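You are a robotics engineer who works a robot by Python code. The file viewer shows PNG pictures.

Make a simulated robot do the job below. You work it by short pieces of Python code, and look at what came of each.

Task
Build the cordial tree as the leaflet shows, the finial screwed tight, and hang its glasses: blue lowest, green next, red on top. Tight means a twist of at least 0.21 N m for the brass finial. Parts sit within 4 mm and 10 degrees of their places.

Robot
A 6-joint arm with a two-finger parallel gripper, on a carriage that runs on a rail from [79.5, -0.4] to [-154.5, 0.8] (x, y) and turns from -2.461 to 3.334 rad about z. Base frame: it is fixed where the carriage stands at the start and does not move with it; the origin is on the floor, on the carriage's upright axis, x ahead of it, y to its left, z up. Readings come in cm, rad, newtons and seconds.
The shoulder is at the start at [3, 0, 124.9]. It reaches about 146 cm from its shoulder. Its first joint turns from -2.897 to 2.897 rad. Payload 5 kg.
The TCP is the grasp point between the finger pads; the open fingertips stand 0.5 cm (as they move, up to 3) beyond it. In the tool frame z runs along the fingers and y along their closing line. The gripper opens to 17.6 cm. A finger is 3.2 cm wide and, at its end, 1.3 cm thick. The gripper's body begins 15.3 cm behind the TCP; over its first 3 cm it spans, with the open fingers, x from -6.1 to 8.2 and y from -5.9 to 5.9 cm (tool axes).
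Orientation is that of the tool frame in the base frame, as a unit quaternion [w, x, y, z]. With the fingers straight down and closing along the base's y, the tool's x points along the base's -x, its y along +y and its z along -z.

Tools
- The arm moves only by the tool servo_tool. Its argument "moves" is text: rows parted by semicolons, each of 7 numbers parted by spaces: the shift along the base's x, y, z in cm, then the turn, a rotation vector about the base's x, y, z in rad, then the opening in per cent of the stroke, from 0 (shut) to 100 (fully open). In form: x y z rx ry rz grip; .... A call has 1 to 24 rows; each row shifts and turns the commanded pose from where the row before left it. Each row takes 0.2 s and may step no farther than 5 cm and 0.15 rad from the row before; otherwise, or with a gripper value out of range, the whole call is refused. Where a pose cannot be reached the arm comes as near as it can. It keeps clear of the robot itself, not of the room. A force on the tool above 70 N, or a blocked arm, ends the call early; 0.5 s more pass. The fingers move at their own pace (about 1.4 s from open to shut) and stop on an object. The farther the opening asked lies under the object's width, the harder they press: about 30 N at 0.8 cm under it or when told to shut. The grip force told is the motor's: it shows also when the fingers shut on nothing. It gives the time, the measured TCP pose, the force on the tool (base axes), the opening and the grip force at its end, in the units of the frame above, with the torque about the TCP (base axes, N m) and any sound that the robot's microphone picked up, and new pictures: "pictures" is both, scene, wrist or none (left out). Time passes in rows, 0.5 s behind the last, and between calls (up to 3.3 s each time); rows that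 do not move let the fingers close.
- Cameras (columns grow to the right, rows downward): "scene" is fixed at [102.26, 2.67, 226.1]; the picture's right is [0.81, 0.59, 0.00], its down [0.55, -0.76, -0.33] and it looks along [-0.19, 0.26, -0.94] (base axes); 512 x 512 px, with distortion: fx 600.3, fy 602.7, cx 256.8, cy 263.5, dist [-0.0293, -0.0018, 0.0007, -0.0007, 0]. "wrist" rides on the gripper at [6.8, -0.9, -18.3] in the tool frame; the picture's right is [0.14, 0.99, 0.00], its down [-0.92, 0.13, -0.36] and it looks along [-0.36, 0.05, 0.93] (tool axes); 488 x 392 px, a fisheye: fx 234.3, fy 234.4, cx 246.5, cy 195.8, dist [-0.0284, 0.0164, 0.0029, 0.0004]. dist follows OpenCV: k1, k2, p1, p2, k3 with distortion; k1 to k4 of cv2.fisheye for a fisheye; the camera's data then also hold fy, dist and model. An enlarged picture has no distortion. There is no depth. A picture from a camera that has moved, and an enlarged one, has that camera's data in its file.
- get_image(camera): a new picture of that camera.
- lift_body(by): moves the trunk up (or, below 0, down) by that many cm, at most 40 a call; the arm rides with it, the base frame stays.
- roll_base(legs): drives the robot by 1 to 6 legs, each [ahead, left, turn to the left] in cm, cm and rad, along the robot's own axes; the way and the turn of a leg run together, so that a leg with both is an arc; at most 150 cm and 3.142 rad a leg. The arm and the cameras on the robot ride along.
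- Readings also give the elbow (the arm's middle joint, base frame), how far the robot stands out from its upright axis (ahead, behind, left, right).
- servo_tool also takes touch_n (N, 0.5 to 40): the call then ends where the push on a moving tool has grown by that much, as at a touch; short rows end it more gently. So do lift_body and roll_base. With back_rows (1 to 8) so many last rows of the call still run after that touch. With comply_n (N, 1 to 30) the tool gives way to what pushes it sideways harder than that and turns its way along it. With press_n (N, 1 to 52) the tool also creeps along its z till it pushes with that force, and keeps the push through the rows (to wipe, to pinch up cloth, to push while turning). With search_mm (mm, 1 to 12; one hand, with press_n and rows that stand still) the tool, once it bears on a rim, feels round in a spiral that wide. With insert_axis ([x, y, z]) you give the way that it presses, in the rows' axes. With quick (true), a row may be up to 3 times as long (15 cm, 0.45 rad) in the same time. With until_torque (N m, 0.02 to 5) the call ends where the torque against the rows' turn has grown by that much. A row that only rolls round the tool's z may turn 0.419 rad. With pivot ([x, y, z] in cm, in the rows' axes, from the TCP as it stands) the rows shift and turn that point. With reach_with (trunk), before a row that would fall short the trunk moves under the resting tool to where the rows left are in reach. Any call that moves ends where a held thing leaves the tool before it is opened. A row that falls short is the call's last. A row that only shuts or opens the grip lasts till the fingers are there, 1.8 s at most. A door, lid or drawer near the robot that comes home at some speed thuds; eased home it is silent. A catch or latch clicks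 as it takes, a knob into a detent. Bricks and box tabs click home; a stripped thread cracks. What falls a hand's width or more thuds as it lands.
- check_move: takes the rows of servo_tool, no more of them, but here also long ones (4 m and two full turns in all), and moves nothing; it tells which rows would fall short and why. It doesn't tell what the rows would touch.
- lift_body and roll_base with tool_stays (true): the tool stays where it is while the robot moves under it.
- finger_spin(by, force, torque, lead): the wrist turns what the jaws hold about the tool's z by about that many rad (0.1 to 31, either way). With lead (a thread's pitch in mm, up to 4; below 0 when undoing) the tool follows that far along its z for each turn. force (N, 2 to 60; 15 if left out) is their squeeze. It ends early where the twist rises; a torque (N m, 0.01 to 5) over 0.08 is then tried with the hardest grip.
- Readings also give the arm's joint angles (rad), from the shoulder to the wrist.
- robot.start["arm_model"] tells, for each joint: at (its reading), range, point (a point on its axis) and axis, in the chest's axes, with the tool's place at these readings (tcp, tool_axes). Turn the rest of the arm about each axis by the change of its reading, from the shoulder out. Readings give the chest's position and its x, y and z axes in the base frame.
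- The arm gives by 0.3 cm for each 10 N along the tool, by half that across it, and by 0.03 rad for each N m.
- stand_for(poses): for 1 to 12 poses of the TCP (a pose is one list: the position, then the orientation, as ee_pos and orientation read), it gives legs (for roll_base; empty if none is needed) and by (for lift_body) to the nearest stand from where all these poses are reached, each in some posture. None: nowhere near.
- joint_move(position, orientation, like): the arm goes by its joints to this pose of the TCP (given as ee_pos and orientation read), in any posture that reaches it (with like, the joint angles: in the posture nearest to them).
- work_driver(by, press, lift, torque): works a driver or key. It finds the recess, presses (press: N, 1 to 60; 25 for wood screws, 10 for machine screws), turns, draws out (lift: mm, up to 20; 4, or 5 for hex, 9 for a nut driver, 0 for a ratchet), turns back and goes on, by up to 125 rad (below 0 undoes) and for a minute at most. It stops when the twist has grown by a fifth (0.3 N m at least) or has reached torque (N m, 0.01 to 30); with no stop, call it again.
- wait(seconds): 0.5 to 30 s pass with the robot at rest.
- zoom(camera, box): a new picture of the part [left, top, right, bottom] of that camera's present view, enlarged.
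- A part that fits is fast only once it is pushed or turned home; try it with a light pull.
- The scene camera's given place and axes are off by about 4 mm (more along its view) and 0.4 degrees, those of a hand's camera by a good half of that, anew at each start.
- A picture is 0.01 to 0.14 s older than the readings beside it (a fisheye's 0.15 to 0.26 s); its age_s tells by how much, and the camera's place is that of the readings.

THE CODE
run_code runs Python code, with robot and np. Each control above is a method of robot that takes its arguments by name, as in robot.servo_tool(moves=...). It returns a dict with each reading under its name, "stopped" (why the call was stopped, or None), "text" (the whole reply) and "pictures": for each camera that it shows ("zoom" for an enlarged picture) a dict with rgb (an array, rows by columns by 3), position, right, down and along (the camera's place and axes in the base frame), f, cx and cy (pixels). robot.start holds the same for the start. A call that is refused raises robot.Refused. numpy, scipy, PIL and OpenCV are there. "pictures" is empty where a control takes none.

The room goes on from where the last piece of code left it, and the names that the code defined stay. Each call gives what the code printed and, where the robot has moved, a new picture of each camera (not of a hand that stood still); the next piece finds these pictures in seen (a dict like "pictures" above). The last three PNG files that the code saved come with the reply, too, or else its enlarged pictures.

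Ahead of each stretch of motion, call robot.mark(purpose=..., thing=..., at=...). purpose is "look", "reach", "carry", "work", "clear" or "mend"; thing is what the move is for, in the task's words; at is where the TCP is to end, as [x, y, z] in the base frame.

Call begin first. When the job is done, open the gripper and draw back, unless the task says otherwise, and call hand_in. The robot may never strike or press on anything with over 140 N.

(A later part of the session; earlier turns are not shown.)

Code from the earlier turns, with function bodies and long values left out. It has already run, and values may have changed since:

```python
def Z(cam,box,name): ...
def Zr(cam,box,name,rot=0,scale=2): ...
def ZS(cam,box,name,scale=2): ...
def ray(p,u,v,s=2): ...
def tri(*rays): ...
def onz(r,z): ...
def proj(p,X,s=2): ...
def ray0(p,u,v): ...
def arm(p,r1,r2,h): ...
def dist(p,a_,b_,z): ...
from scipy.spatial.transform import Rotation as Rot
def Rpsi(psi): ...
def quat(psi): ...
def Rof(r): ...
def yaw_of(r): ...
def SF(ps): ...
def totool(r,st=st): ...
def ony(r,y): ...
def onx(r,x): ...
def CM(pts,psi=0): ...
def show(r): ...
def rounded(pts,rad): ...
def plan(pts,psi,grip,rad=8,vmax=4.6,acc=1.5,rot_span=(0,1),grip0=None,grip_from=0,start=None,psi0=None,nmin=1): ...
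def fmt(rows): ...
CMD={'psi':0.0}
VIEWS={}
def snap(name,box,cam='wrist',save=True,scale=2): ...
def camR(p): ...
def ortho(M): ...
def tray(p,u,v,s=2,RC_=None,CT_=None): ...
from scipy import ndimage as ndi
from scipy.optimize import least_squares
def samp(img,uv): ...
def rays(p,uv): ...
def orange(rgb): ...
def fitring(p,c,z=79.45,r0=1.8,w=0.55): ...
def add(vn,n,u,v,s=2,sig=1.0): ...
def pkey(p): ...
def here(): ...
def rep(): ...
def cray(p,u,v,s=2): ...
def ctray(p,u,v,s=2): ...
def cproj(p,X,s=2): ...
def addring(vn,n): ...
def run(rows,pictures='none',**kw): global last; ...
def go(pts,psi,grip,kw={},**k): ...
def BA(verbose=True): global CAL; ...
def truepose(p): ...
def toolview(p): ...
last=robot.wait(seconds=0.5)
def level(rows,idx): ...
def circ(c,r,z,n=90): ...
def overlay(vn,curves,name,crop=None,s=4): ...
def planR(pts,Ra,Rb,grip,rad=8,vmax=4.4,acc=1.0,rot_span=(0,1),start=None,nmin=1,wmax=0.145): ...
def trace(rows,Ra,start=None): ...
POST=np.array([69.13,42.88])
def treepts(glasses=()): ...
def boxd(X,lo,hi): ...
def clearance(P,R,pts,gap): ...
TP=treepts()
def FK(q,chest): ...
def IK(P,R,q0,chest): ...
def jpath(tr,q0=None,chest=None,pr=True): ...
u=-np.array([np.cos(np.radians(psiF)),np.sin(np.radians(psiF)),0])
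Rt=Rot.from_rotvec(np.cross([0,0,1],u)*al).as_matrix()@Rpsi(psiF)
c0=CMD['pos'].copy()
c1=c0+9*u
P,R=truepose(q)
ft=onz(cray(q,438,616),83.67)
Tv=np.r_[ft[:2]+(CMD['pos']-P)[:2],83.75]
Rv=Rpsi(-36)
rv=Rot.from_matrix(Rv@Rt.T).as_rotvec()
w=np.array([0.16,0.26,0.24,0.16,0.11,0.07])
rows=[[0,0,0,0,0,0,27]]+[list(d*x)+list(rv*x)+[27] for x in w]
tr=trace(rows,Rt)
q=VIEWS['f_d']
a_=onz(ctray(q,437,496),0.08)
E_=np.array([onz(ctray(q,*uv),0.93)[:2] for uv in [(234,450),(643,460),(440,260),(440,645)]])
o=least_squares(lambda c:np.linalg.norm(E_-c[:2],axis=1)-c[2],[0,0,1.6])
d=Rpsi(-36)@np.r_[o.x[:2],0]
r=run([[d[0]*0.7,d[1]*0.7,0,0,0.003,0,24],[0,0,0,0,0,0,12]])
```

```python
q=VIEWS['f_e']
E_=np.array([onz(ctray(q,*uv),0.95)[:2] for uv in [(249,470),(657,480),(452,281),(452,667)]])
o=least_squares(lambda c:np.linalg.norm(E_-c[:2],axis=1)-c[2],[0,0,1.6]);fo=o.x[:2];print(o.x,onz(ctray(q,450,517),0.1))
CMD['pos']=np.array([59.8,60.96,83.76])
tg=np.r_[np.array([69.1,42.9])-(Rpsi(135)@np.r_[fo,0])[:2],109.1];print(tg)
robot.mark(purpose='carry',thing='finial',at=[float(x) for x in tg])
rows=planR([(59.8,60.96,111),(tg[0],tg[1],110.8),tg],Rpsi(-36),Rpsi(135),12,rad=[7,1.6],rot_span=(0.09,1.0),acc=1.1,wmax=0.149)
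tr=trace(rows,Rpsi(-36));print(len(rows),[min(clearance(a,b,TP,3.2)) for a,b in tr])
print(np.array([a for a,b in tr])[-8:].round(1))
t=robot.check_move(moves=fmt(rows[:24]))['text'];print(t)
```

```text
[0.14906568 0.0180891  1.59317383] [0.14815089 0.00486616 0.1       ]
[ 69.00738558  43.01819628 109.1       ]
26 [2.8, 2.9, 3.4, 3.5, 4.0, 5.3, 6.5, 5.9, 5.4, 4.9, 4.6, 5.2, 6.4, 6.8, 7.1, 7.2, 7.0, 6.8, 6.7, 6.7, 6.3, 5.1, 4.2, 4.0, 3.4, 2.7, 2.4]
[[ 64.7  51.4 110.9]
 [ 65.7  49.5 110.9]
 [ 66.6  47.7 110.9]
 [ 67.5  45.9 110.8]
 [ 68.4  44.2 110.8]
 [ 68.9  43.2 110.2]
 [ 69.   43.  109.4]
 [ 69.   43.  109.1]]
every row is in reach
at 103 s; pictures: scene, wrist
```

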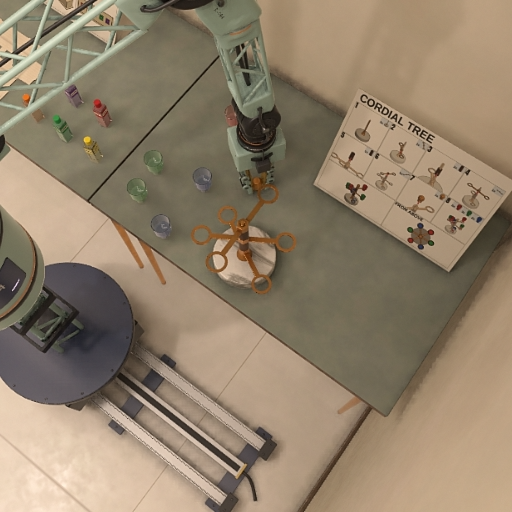

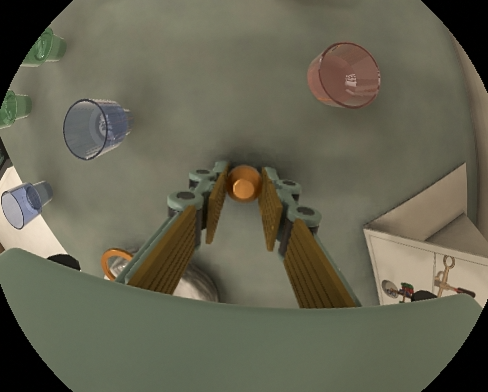

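```python
tg=np.r_[np.array([69.1,42.9])-(Rpsi(121.3)@np.r_[fo,0])[:2],109.1];print(tg)
robot.mark(purpose='carry',thing='finial',at=[float(x) for x in tg])
rows=planR([(59.8,60.96,111),(tg[0],tg[1],110.8),tg],Rpsi(-36),Rpsi(121.3),12,rad=[7,1.6],rot_span=(0.09,1.0),acc=1.1,wmax=0.149)
print(len(rows));assert len(rows)<=24
r=run(rows);rep();print(r['joint angles'])
p=snap('f_f',[215,135,280,200])
```

```text
[ 69.03801393  43.03676812 109.1       ]
24
t 108.5 pos [69.1, 42.95, 109.07] yaw 121.28 q [0.001, 0.871, -0.49, -0.001] F [-0.6, 0.4, -1.7] T [0.03, -0.05, -0.01] gap 3.1 gf 27.1 stop None
   joints allow a turn about the tool's z of [4.363, -1.571]
cam-tcp [ 68.999  42.987 109.14 ] yaw 121.25 tilt [-0.0038  0.0024] read [69.1, 42.95, 109.07]
[-0.764, 0.651, 0.0, 2.169, 0.009, 0.323, -1.361]
at 108 s; pictures: scene, wrist, f_f.png
```

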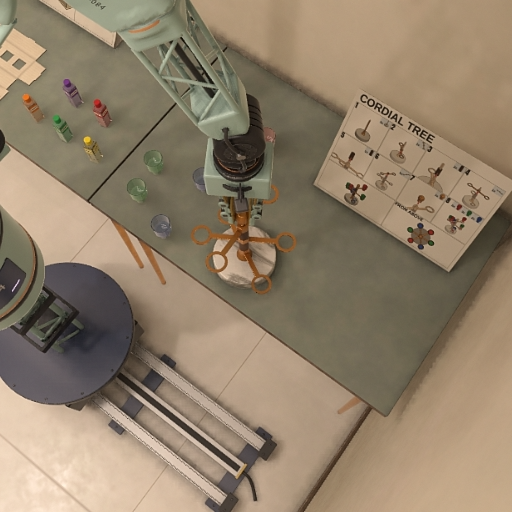

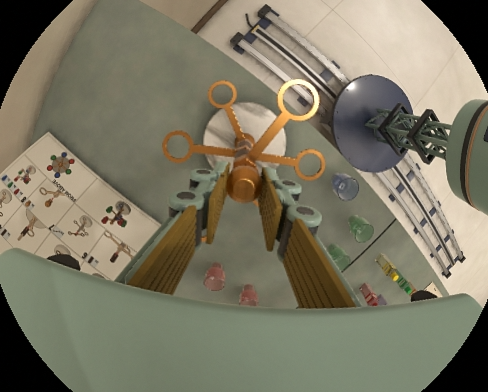

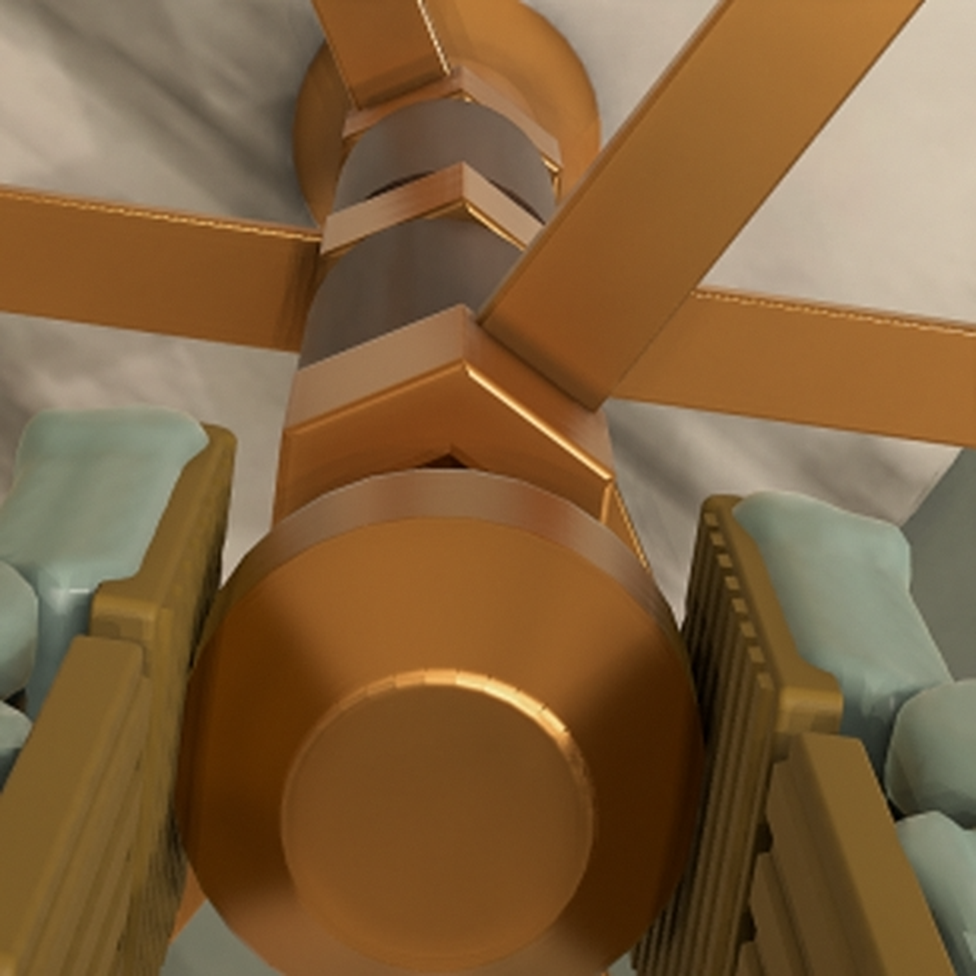

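```python
q=VIEWS['f_f']
V=np.array([onz(ctray(q,*uv),6.43) for uv in [(289,434),(467,366),(612,476)]]);print(V.round(3),np.linalg.norm(V[0]-V[2]))
m=(V[0]+V[2])/2;e=V[1]-m;cen=m-e/np.linalg.norm(e)*np.linalg.norm(V[0]-V[2])/np.sqrt(3)/2;print('hub centre in tool',cen,V[0]+V[2]-V[1],'hole corner',onz(ctray(q,453,453),6.47))
print('finial',onz(ctray(q,438,826),0.1))
snap('f_f_top',[268,68,330,130],save=False);snap('f_f_mid1',[283,138,337,192],save=False);snap('f_f_mid2',[152,120,206,174],save=False);snap('f_f_low',[197,70,247,120],save=False)
snap('f_f_red',[192,245,272,325],save=False);snap('f_f_bg',[310,165,410,275],save=False)
for vn,th,z in [('f_f_top',271.3,100.95),('f_f_mid1',211.3,93.95),('f_f_mid2',31.3,93.95),('f_f_low',-28.7,86.95)]:
    print(vn,fitring(VIEWS[vn],POST+10*np.array([np.cos(np.radians(th)),np.sin(np.radians(th))]),z=z))
```

```text
[[ 0.737 -1.258  6.43 ]
 [ 1.423 -0.025  6.43 ]
 [ 0.754  1.155  6.43 ]] 2.412574323122431
hub centre in tool [ 0.04961493 -0.0789296   6.43      ] [ 0.06828006 -0.07819749  6.43      ] hole corner [ 0.75319082 -0.03696039  6.47      ]
finial [0.14639559 0.0092288  0.1       ]
f_f_top (array([ 69.52794099,  33.01014673, 100.95      ]), np.float64(1.7775554808913099), np.float64(0.00644086882563062))
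f_f_mid1 (array([60.75746241, 37.83938452, 93.95      ]), np.float64(1.7759876148143825), np.float64(0.00707587610966349))
f_f_mid2 (array([77.84661478, 48.13222079, 93.95      ]), np.float64(1.7853242948178376), np.float64(0.006277079265851251))
f_f_low (array([78.11128041, 38.16938008, 86.95      ]), np.float64(1.8066017469280808), np.float64(0.005280524722086764))
at 108 s; pictures: 290_zoom.png, 291_zoom.png, 292_zoom.png
```

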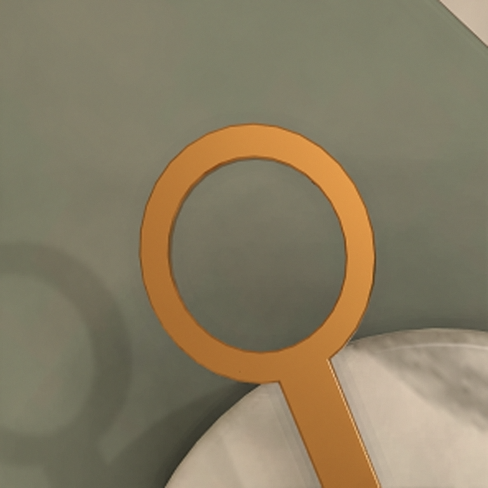

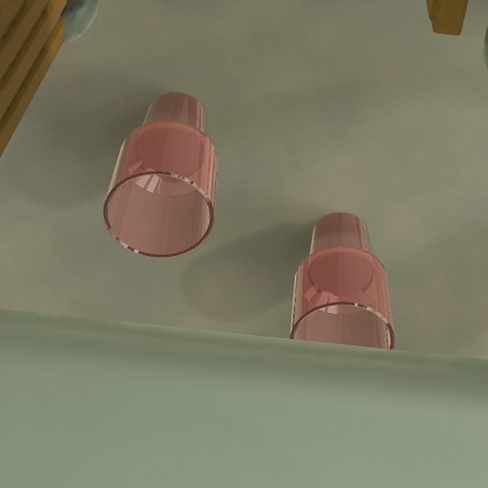

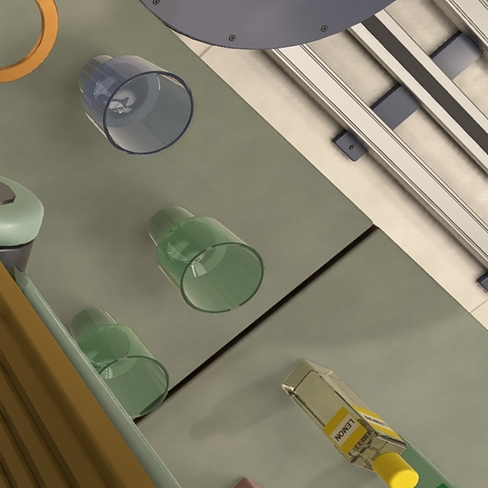

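```python
robot.mark(purpose='carry',thing='finial',at=[69.05,43.1,107.9])
r=run([[0.0,0.08,-0.25,0,0,0,12]]+[[0,0,-0.2,0,0,0,12]]*8,touch_n=4)
rep()
p=snap('f_g',[215,135,280,200])
```

```text
t 110.4 pos [68.95, 43.27, 107.99] yaw 121.18 q [0.001, 0.871, -0.491, -0.001] F [0.3, 0.5, 1.0] T [-0.02, 0.02, 0.02] gap 3.1 gf 27.0 stop stopped in row 7: the force on the tool changed by as much as was asked; the commanded pose now lies on the row's line, as far along as the tool got
   joints allow a turn about the tool's z of [4.363, -1.571]
   stopped in row 7 the force on the tool changed by as much as was asked; the commanded pose now lies on the row's line, as far along as the tool got
clock: 110.4
ee_pos: [68.95, 43.27, 107.99]
orientation: [0.001, 0.871, -0.491, -0.001]
force: [0.3, 0.5, 1.0]
ft_torque: [-0.02, 0.02, 0.02]
finger_gap: 3.1
finger_force: 27.0
joint angles: [-0.768, 0.668, 0.0, 2.168, 0.005, 0.305, -1.354]
elbow: [55.96, 30.08, 184.9]
joints allow a turn about the tool's z of: [4.363, -1.571]
trunk travel left (down, up): [-33.4, 1.6]
robot x, y, heading: [21.27, -0.04, -0.002]
stands out: [81.3, 198.8, 50.2, 24.7]
chest position: [21.24, -0.0, 136.67]
chest axes: [[1.0, -0.0002, 0.0001], [0.0002, 1.0, 0.0001], [-0.0001, -0.0001, 1.0]]
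stopped in row 7: the force on the tool changed by as much as was asked; the commanded pose now lies on the row's line, as far along as the tool got
cam-tcp [ 69.04   43.302 108.091] yaw 121.14 tilt [-0.0007  0.0035] read [68.95, 43.27, 107.99]
at 110 s; pictures: scene, wrist, f_g.png
```

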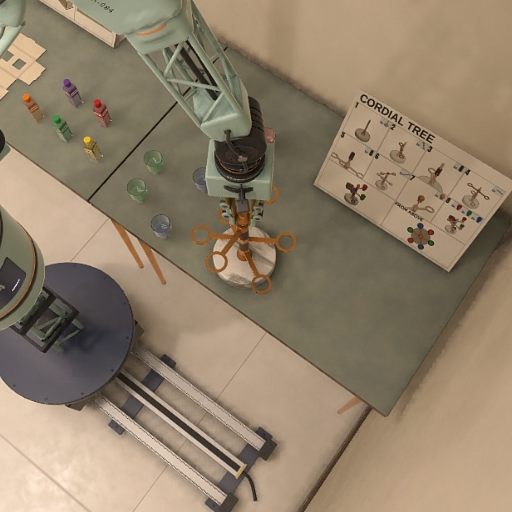

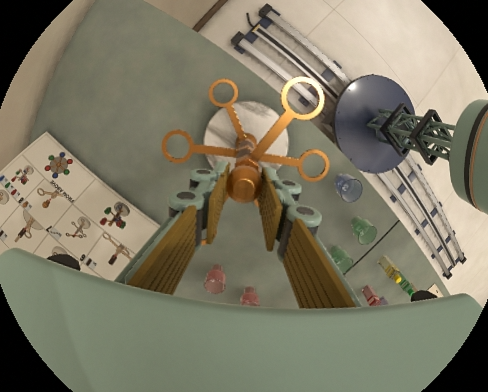

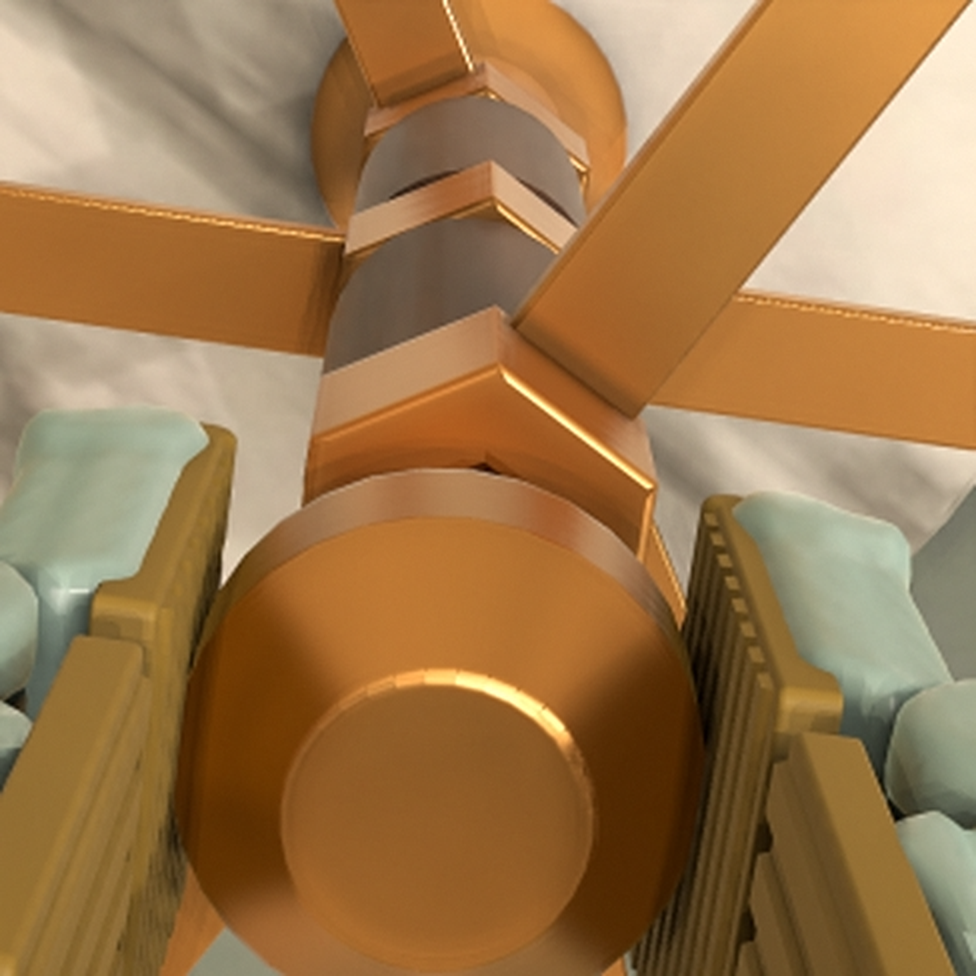

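```python
def hubc(q,pts,z):
    V=np.array([onz(ctray(q,*uv),z) for uv in pts]);m=(V[0]+V[2])/2;e=V[1]-m
    return m-e/np.linalg.norm(e)*np.linalg.norm(V[0]-V[2])/np.sqrt(3)/2,V[0]+V[2]-V[1],np.linalg.norm(V[0]-V[2])
q=VIEWS['f_g'];a_=hubc(q,[(316,440),(502,370),(653,487)],108.04-102.68);print(a_,onz(ctray(q,488,462),5.4))
d=Rpsi(121.2)@np.r_[a_[0][:2]-[0.148,0.01],0];print(d)
```

```text
(array([0.28636667, 0.14305587, 5.36      ]), array([0.3015126 , 0.14361174, 5.36      ]), np.float64(2.4146410581629842)) [0.98723858 0.190176   5.4       ]
[-0.04213357 -0.18728044  0.        ]
at 110 s; pictures: none, as the robot has not moved
```

```python
robot.mark(purpose='work',thing='finial',at=[69.0,43.1,107.85])
r=run([[-0.015,-0.08,0,0,0,0,12]]+[[0,0,0,0,0,0,12]]*4,press_n=5)
rep()
p=snap('f_h',[215,135,280,200])
```

```text
t 111.8 pos [69.0, 43.06, 107.35] yaw 121.18 q [0.002, 0.871, -0.491, -0.002] F [-0.8, 0.1, -0.1] T [-0.03, 0.07, -0.03] gap 3.1 gf 27.5 stop None
   mean force [-0.1, -0.13, -1.43]
   joints allow a turn about the tool's z of [4.363, -1.571]
clock: 111.8
ee_pos: [69.0, 43.06, 107.35]
orientation: [0.002, 0.871, -0.491, -0.002]
force: [-0.8, 0.1, -0.1]
mean force: [-0.1, -0.13, -1.43]
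ft_torque: [-0.03, 0.07, -0.03]
finger_gap: 3.1
finger_force: 27.5
joint angles: [-0.766, 0.679, 0.0, 2.171, 0.007, 0.295, -1.356]
elbow: [56.39, 30.79, 184.47]
joints allow a turn about the tool's z of: [4.363, -1.571]
trunk travel left (down, up): [-33.4, 1.6]
robot x, y, heading: [21.27, -0.04, -0.002]
stands out: [81.3, 198.8, 50.0, 24.7]
chest position: [21.26, 0.03, 136.67]
chest axes: [[1.0, -0.0001, -0.0001], [0.0001, 1.0, -0.0001], [0.0001, 0.0001, 1.0]]
cam-tcp [ 69.079  43.123 107.361] yaw 121.23 tilt [-0.0014  0.002 ] read [69.0, 43.06, 107.35]
at 112 s; pictures: scene, wrist, f_h.png
```

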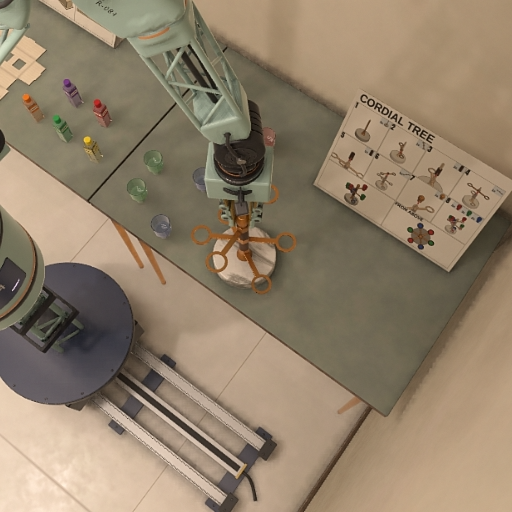

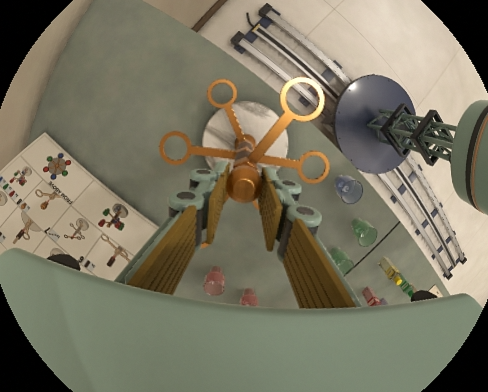

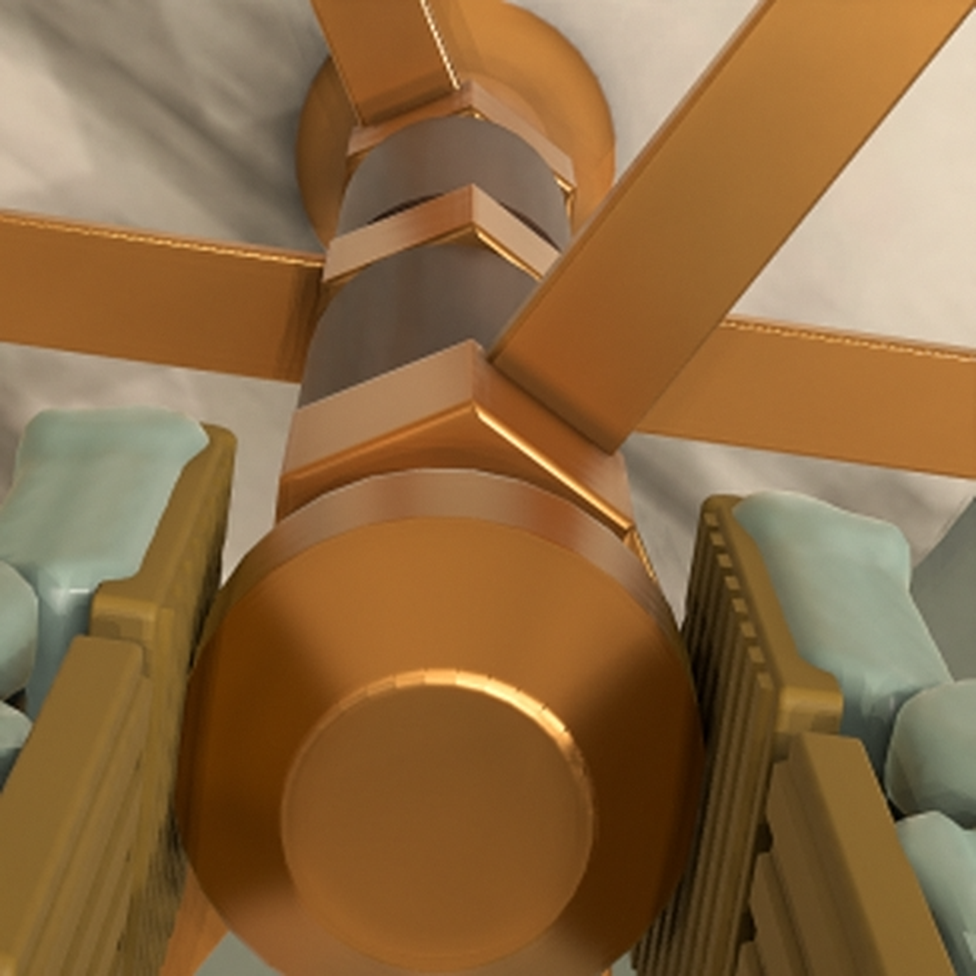

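```python
q=VIEWS['f_h'];print(hubc(q,[(289,481),(477,407),(631,529)],107.35-102.68))
r=run([[0,0,0,0,0,0,12]]*5,press_n=5)
rep()
p=snap('f_i',[215,135,280,200])
```

```text
(array([ 1.50875377e-01, -6.20295564e-04,  4.67000000e+00]), array([ 1.42142359e-01, -8.43429623e-04,  4.67000000e+00]), np.float64(2.3896297643434488))
t 113.0 pos [68.95, 43.07, 107.28] yaw 121.18 q [0.0, 0.871, -0.491, -0.002] F [-6.9, 1.9, 1.8] T [0.12, 0.08, 0.02] gap 3.1 gf 27.5 stop None
   mean force [-1.44, 0.01, 2.35]
   joints allow a turn about the tool's z of [4.363, -1.571]
clock: 113.0
ee_pos: [68.95, 43.07, 107.28]
orientation: [0.0, 0.871, -0.491, -0.002]
force: [-6.9, 1.9, 1.8]
mean force: [-1.44, 0.01, 2.35]
ft_torque: [0.12, 0.08, 0.02]
finger_gap: 3.1
finger_force: 27.5
joint angles: [-0.764, 0.681, 0.0, 2.171, 0.012, 0.291, -1.361]
elbow: [56.18, 30.63, 184.54]
joints allow a turn about the tool's z of: [4.363, -1.571]
trunk travel left (down, up): [-33.4, 1.6]
robot x, y, heading: [21.26, -0.04, -0.002]
stands out: [81.3, 198.8, 49.9, 24.7]
chest position: [21.22, 0.01, 136.67]
chest axes: [[1.0, -0.0001, 0.0002], [0.0001, 1.0, 0.0], [-0.0002, 0.0, 1.0]]
cam-tcp [ 68.982  43.064 107.277] yaw 121.21 tilt [-0.002   0.0041] read [68.95, 43.07, 107.28]
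at 113 s; pictures: scene, wrist, f_i.png
```

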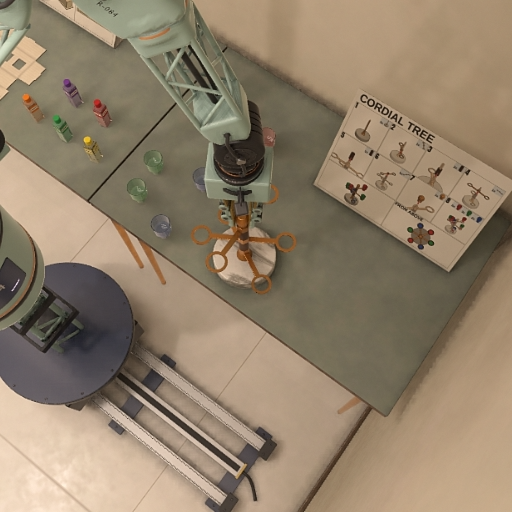

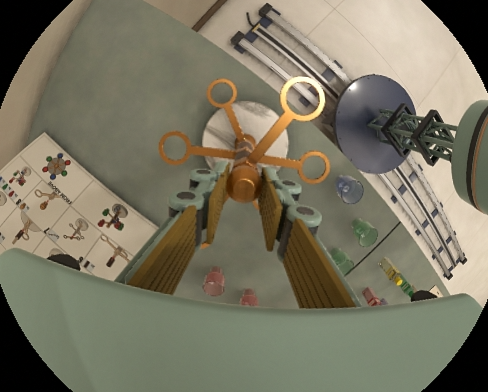

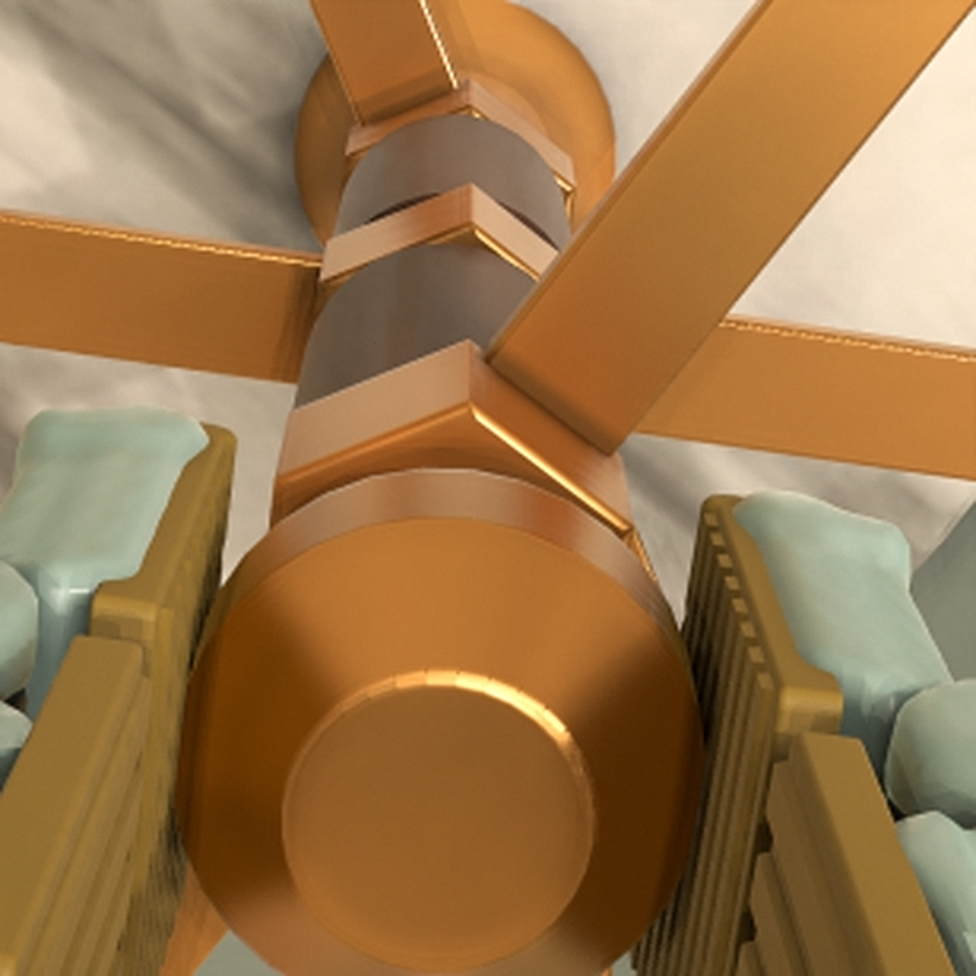

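```python
robot.mark(purpose='work',thing='finial',at=[69.1,42.95,107.3])
r=run([[0,0,0.03,0,0,0,23],[0.04,-0.08,0,0,0,0,23]])
rep()
p=snap('f_j',[215,145,280,210])
```

```text
t 114.0 pos [69.06, 42.88, 107.18] yaw 121.18 q [0.0, 0.871, -0.491, -0.002] F [0.0, 0.2, -0.3] T [0.05, -0.03, 0.03] gap 4.0 gf 0.0 stop None
   joints allow a turn about the tool's z of [4.363, -1.571]
cam-tcp [ 69.189  43.057 107.1  ] yaw 121.18 tilt [-0.0008  0.0033] read [69.06, 42.88, 107.18]
at 114 s; pictures: scene, wrist, f_j.png
```

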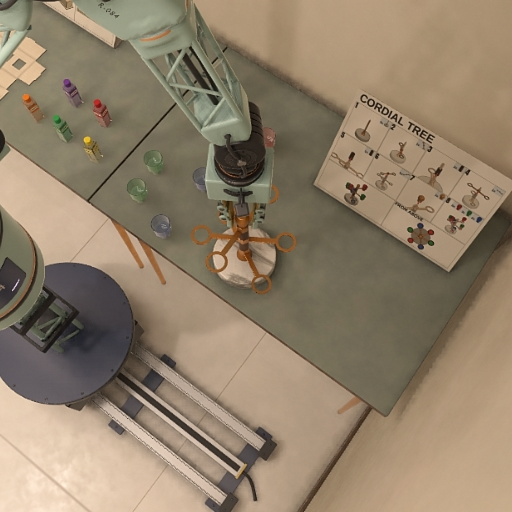

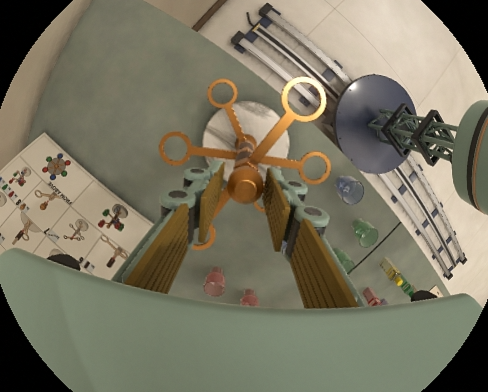

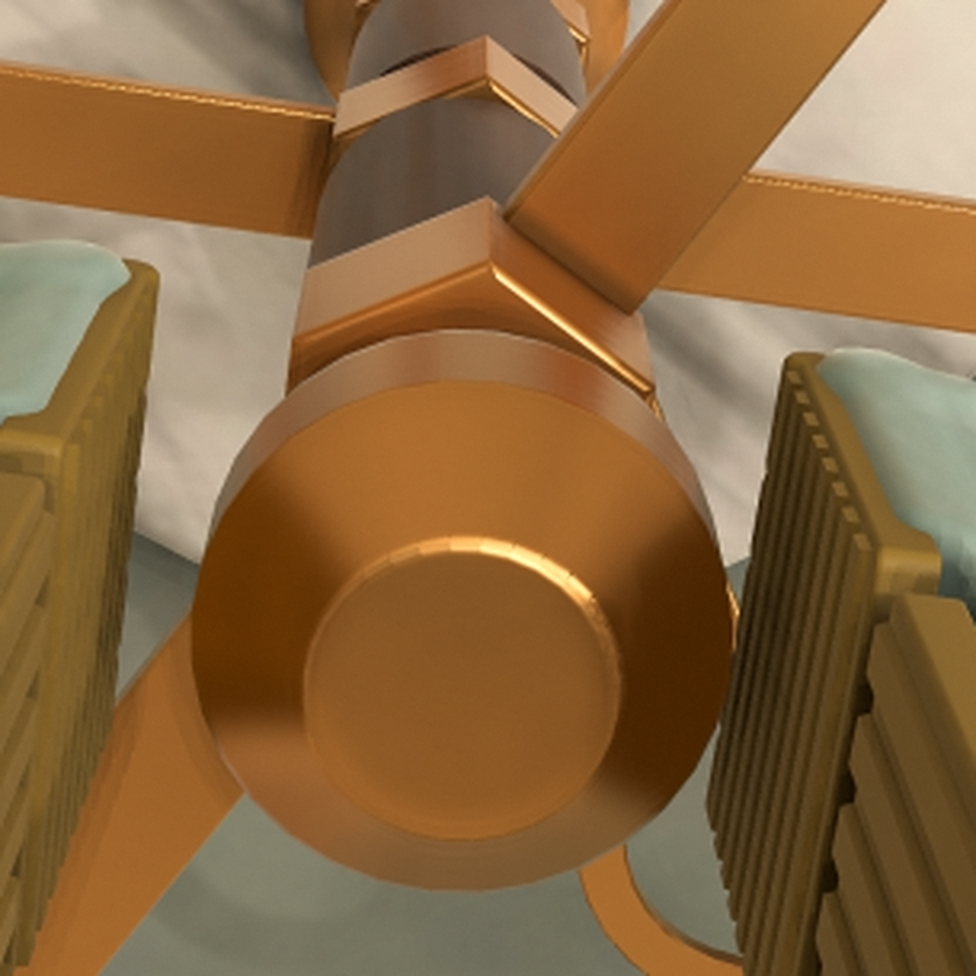

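```python
q=VIEWS['f_j']
for z in (0.75,0.85,0.95):
    E_=np.array([onz(ctray(q,*uv),z)[:2] for uv in [(191,635),(732,645),(470,380),(462,890)]])
    o=least_squares(lambda c:np.linalg.norm(E_-c[:2],axis=1)-c[2],[0,0,1.6]);print(z,o.x,onz(ctray(q,462,694),z-0.85))
print(hubc(q,[(304,338),(494,267),(654,392)],107.17-102.68))
print(Rpsi(121.2)@np.r_[0.12,0.12,0])
```

```text
0.75 [0.13633778 0.13347669 1.58982859] [ 0.13047681  0.14187863 -0.1       ]
0.85 [0.10098438 0.13777245 1.59818344] [0.09343813 0.14642147 0.        ]
0.95 [0.06563099 0.14206821 1.60653829] [0.05639945 0.15096431 0.1       ]
(array([0.12033363, 0.13820013, 4.49      ]), array([0.13054661, 0.13823572, 4.49      ]), np.float64(2.41646624722997))
[-0.04048047 -0.16480695  0.        ]
at 114 s; pictures: none, as the robot has not moved
```

```python
r=run([[-0.04,-0.115,0,0,0,0,23]])
rep()
p=snap('f_k',[215,145,280,210])
def fincircle(q,z,c0=(0,0)):
    t=toolview(q);img=q['rgb'].astype(float);c=np.array(c0,float)
    for it in range(3):
        th=np.radians(np.r_[100:261:4]);rr=np.linspace(1.35,1.85,51)
        X=np.stack([c[0]+np.outer(np.cos(th),rr),c[1]+np.outer(np.sin(th),rr),np.full((len(th),51),z)],-1)
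        s=samp(orange(q['rgb'])[...,None],proj(t,X,1))[...,0];g=ndi.gaussian_filter1d(s,1.5,axis=1,order=1);k=g.argmin(1)
        e=np.stack([c[0]+np.cos(th)*rr[k],c[1]+np.sin(th)*rr[k]],1)
        o=least_squares(lambda x:np.linalg.norm(e-x,axis=1)-1.598,c,loss='cauchy',f_scale=0.015);c=o.x
    return c,np.median(np.abs(o.fun))
print(fincircle(VIEWS['f_j'],0.85,(0.1,0.14)),fincircle(p,0.85))
```

```text
t 114.4 pos [69.06, 43.01, 107.15] yaw 121.18 q [0.001, 0.871, -0.491, -0.001] F [-0.8, -0.3, -0.7] T [0.0, 0.0, 0.03] gap 4.0 gf 0.1 stop None
   joints allow a turn about the tool's z of [4.363, -1.571]
cam-tcp [ 69.098  42.885 107.237] yaw 121.22 tilt [-0.0007  0.0026] read [69.06, 43.01, 107.15]
(array([0.09292127, 0.13481213]), np.float64(0.00450223380464565)) (array([-0.00609728,  0.03346669]), np.float64(0.001880165311788362))
at 114 s; pictures: scene, wrist, f_k.png
```

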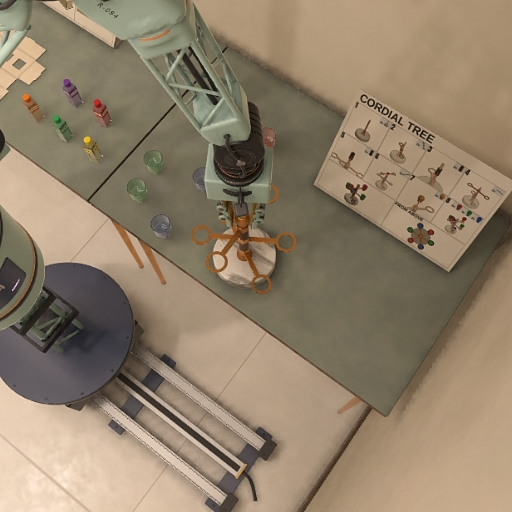

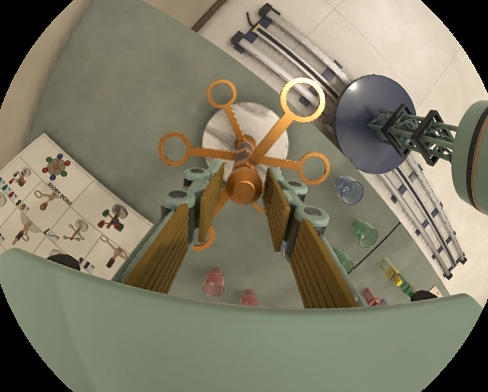

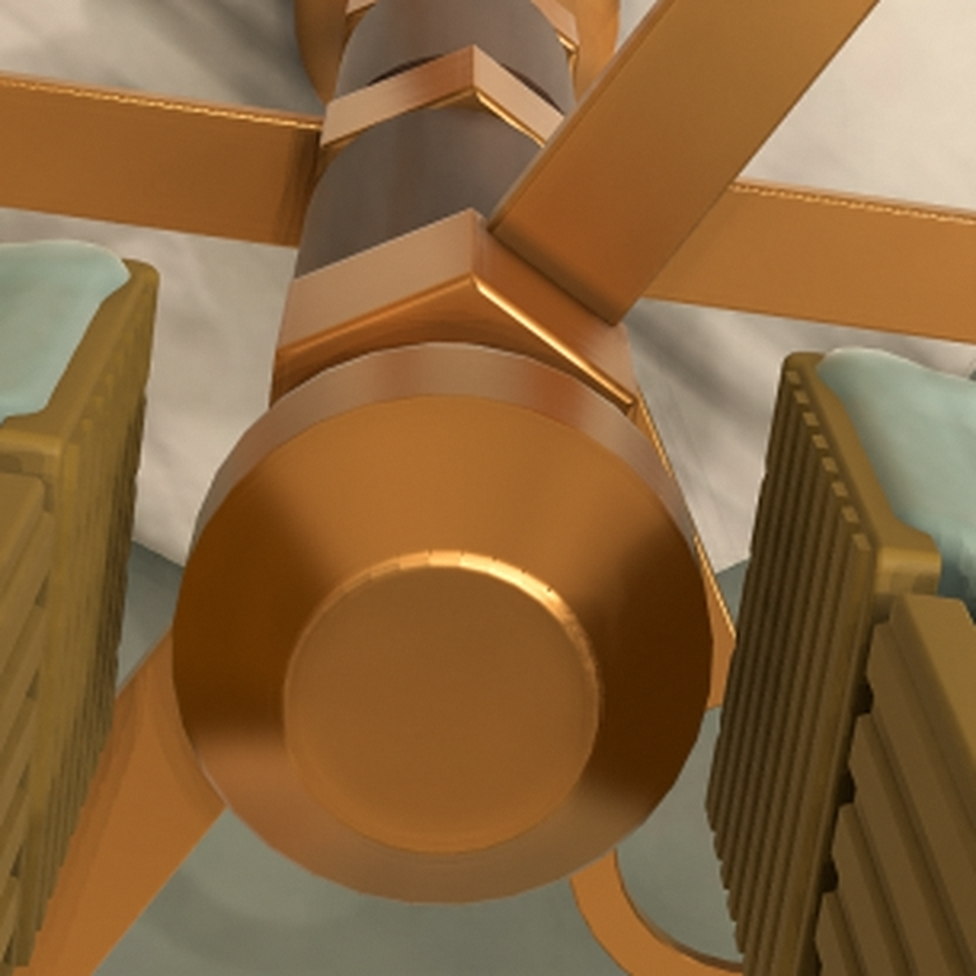

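```python
robot.mark(purpose='work',thing='finial',at=[69.1,42.93,106.7])
last=robot.finger_spin(by=12.5,force=15,torque=0.3,lead=1.25);print(last['text'])
rep()
p=snap('f_l',[215,145,280,210])
```

```text
clock: 152.8
ee_pos: [69.08, 42.84, 106.82]
orientation: [0.005, 0.462, 0.887, 0.002]
force: [-0.2, 0.2, 0.6]
mean force: [-0.12, -0.08, -0.02]
ft_torque: [-0.02, -0.04, 0.0]
finger_gap: 4.59
finger_force: 0.0
joint angles: [-0.768, 0.684, 0.0, 2.182, -0.031, 0.271, 1.758]
elbow: [56.41, 30.94, 183.92]
trunk travel left (down, up): [-33.4, 1.6]
robot x, y, heading: [21.27, -0.04, -0.002]
stands out: [81.3, 198.8, 50.1, 24.7]
chest position: [21.25, 0.01, 136.68]
chest axes: [[1.0, -0.0002, 0.0], [0.0002, 1.0, 0.0], [0.0, 0.0, 1.0]]
fingers rolled: 12.497
strokes: 5
cam-tcp [ 69.106  42.898 106.95 ] yaw -55.00 tilt [ 0.0012 -0.0097] read [69.08, 42.84, 106.82]
at 153 s; pictures: scene, wrist, f_l.png
```

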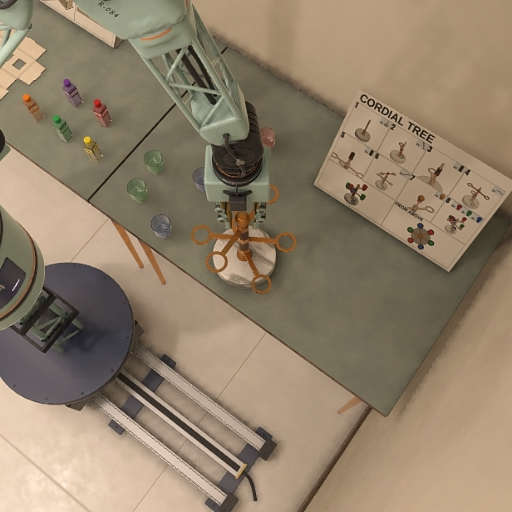

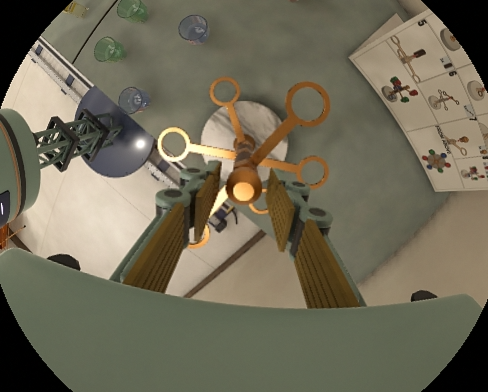

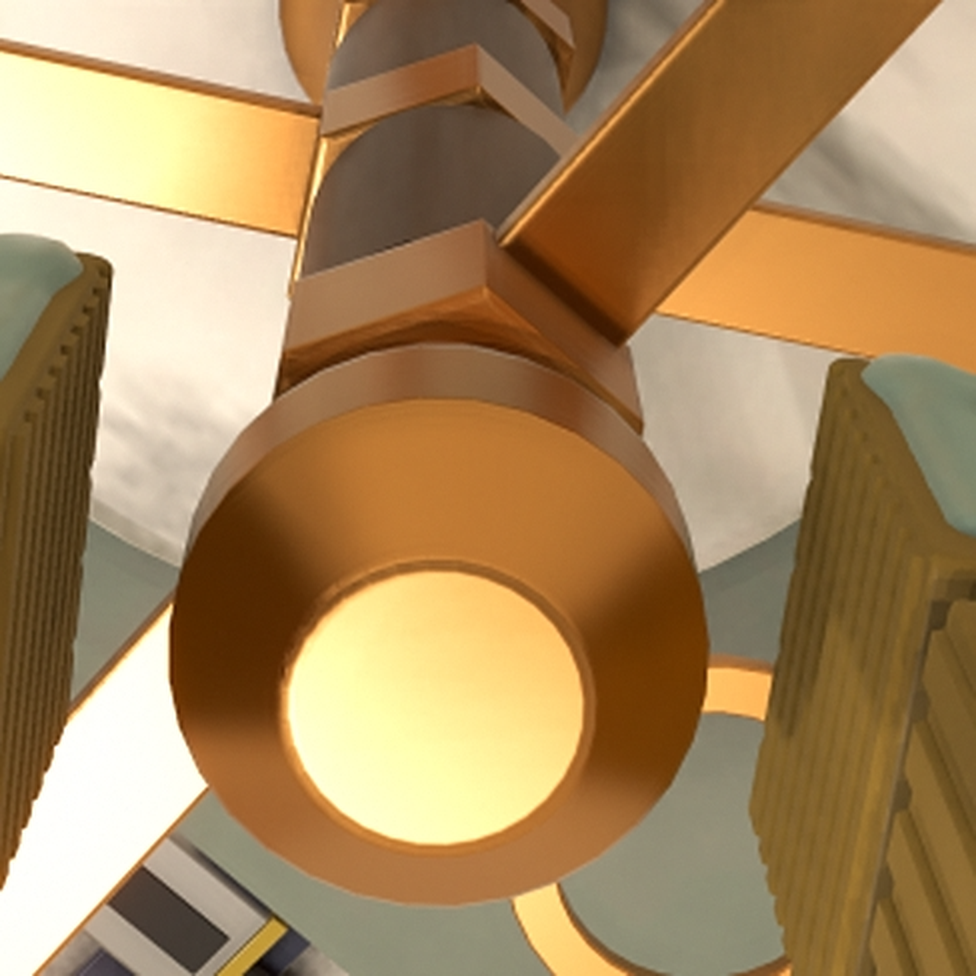

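```python
print(fincircle(p,0.85))
last=robot.finger_spin(by=22,force=15,torque=0.3,lead=1.25);print(last['text'])
rep()
p=snap('f_m',[215,145,280,210])
snap('f_ms',[190,180,305,295],cam='scene')
```

```text
(array([-0.01938176,  0.01015929]), np.float64(0.0022042907313004623))
clock: 207.0
ee_pos: [69.11, 42.92, 106.64]
orientation: [0.002, 0.217, 0.976, 0.001]
force: [1.1, 0.8, 0.9]
mean force: [-0.34, 0.04, 0.0]
ft_torque: [-0.01, -0.04, 0.01]
finger_gap: 4.59
finger_force: 0.1
joint angles: [-0.764, 0.689, 0.0, 2.178, -0.009, 0.269, 1.211]
elbow: [56.71, 31.06, 183.64]
trunk travel left (down, up): [-33.4, 1.6]
robot x, y, heading: [21.27, -0.04, -0.002]
stands out: [81.3, 198.8, 49.9, 24.7]
chest position: [21.25, 0.01, 136.68]
chest axes: [[1.0, -0.0002, 0.0], [0.0002, 1.0, 0.0], [0.0, 0.0, 1.0]]
fingers rolled: 12.601
strokes: 6
stopped: the twist at the wrist rose to the torque asked for
cam-tcp [ 69.062  42.685 106.663] yaw -25.10 tilt [ 0.0019 -0.0056] read [69.11, 42.92, 106.64]
at 207 s; pictures: scene, wrist, f_m.png, f_ms.png
```

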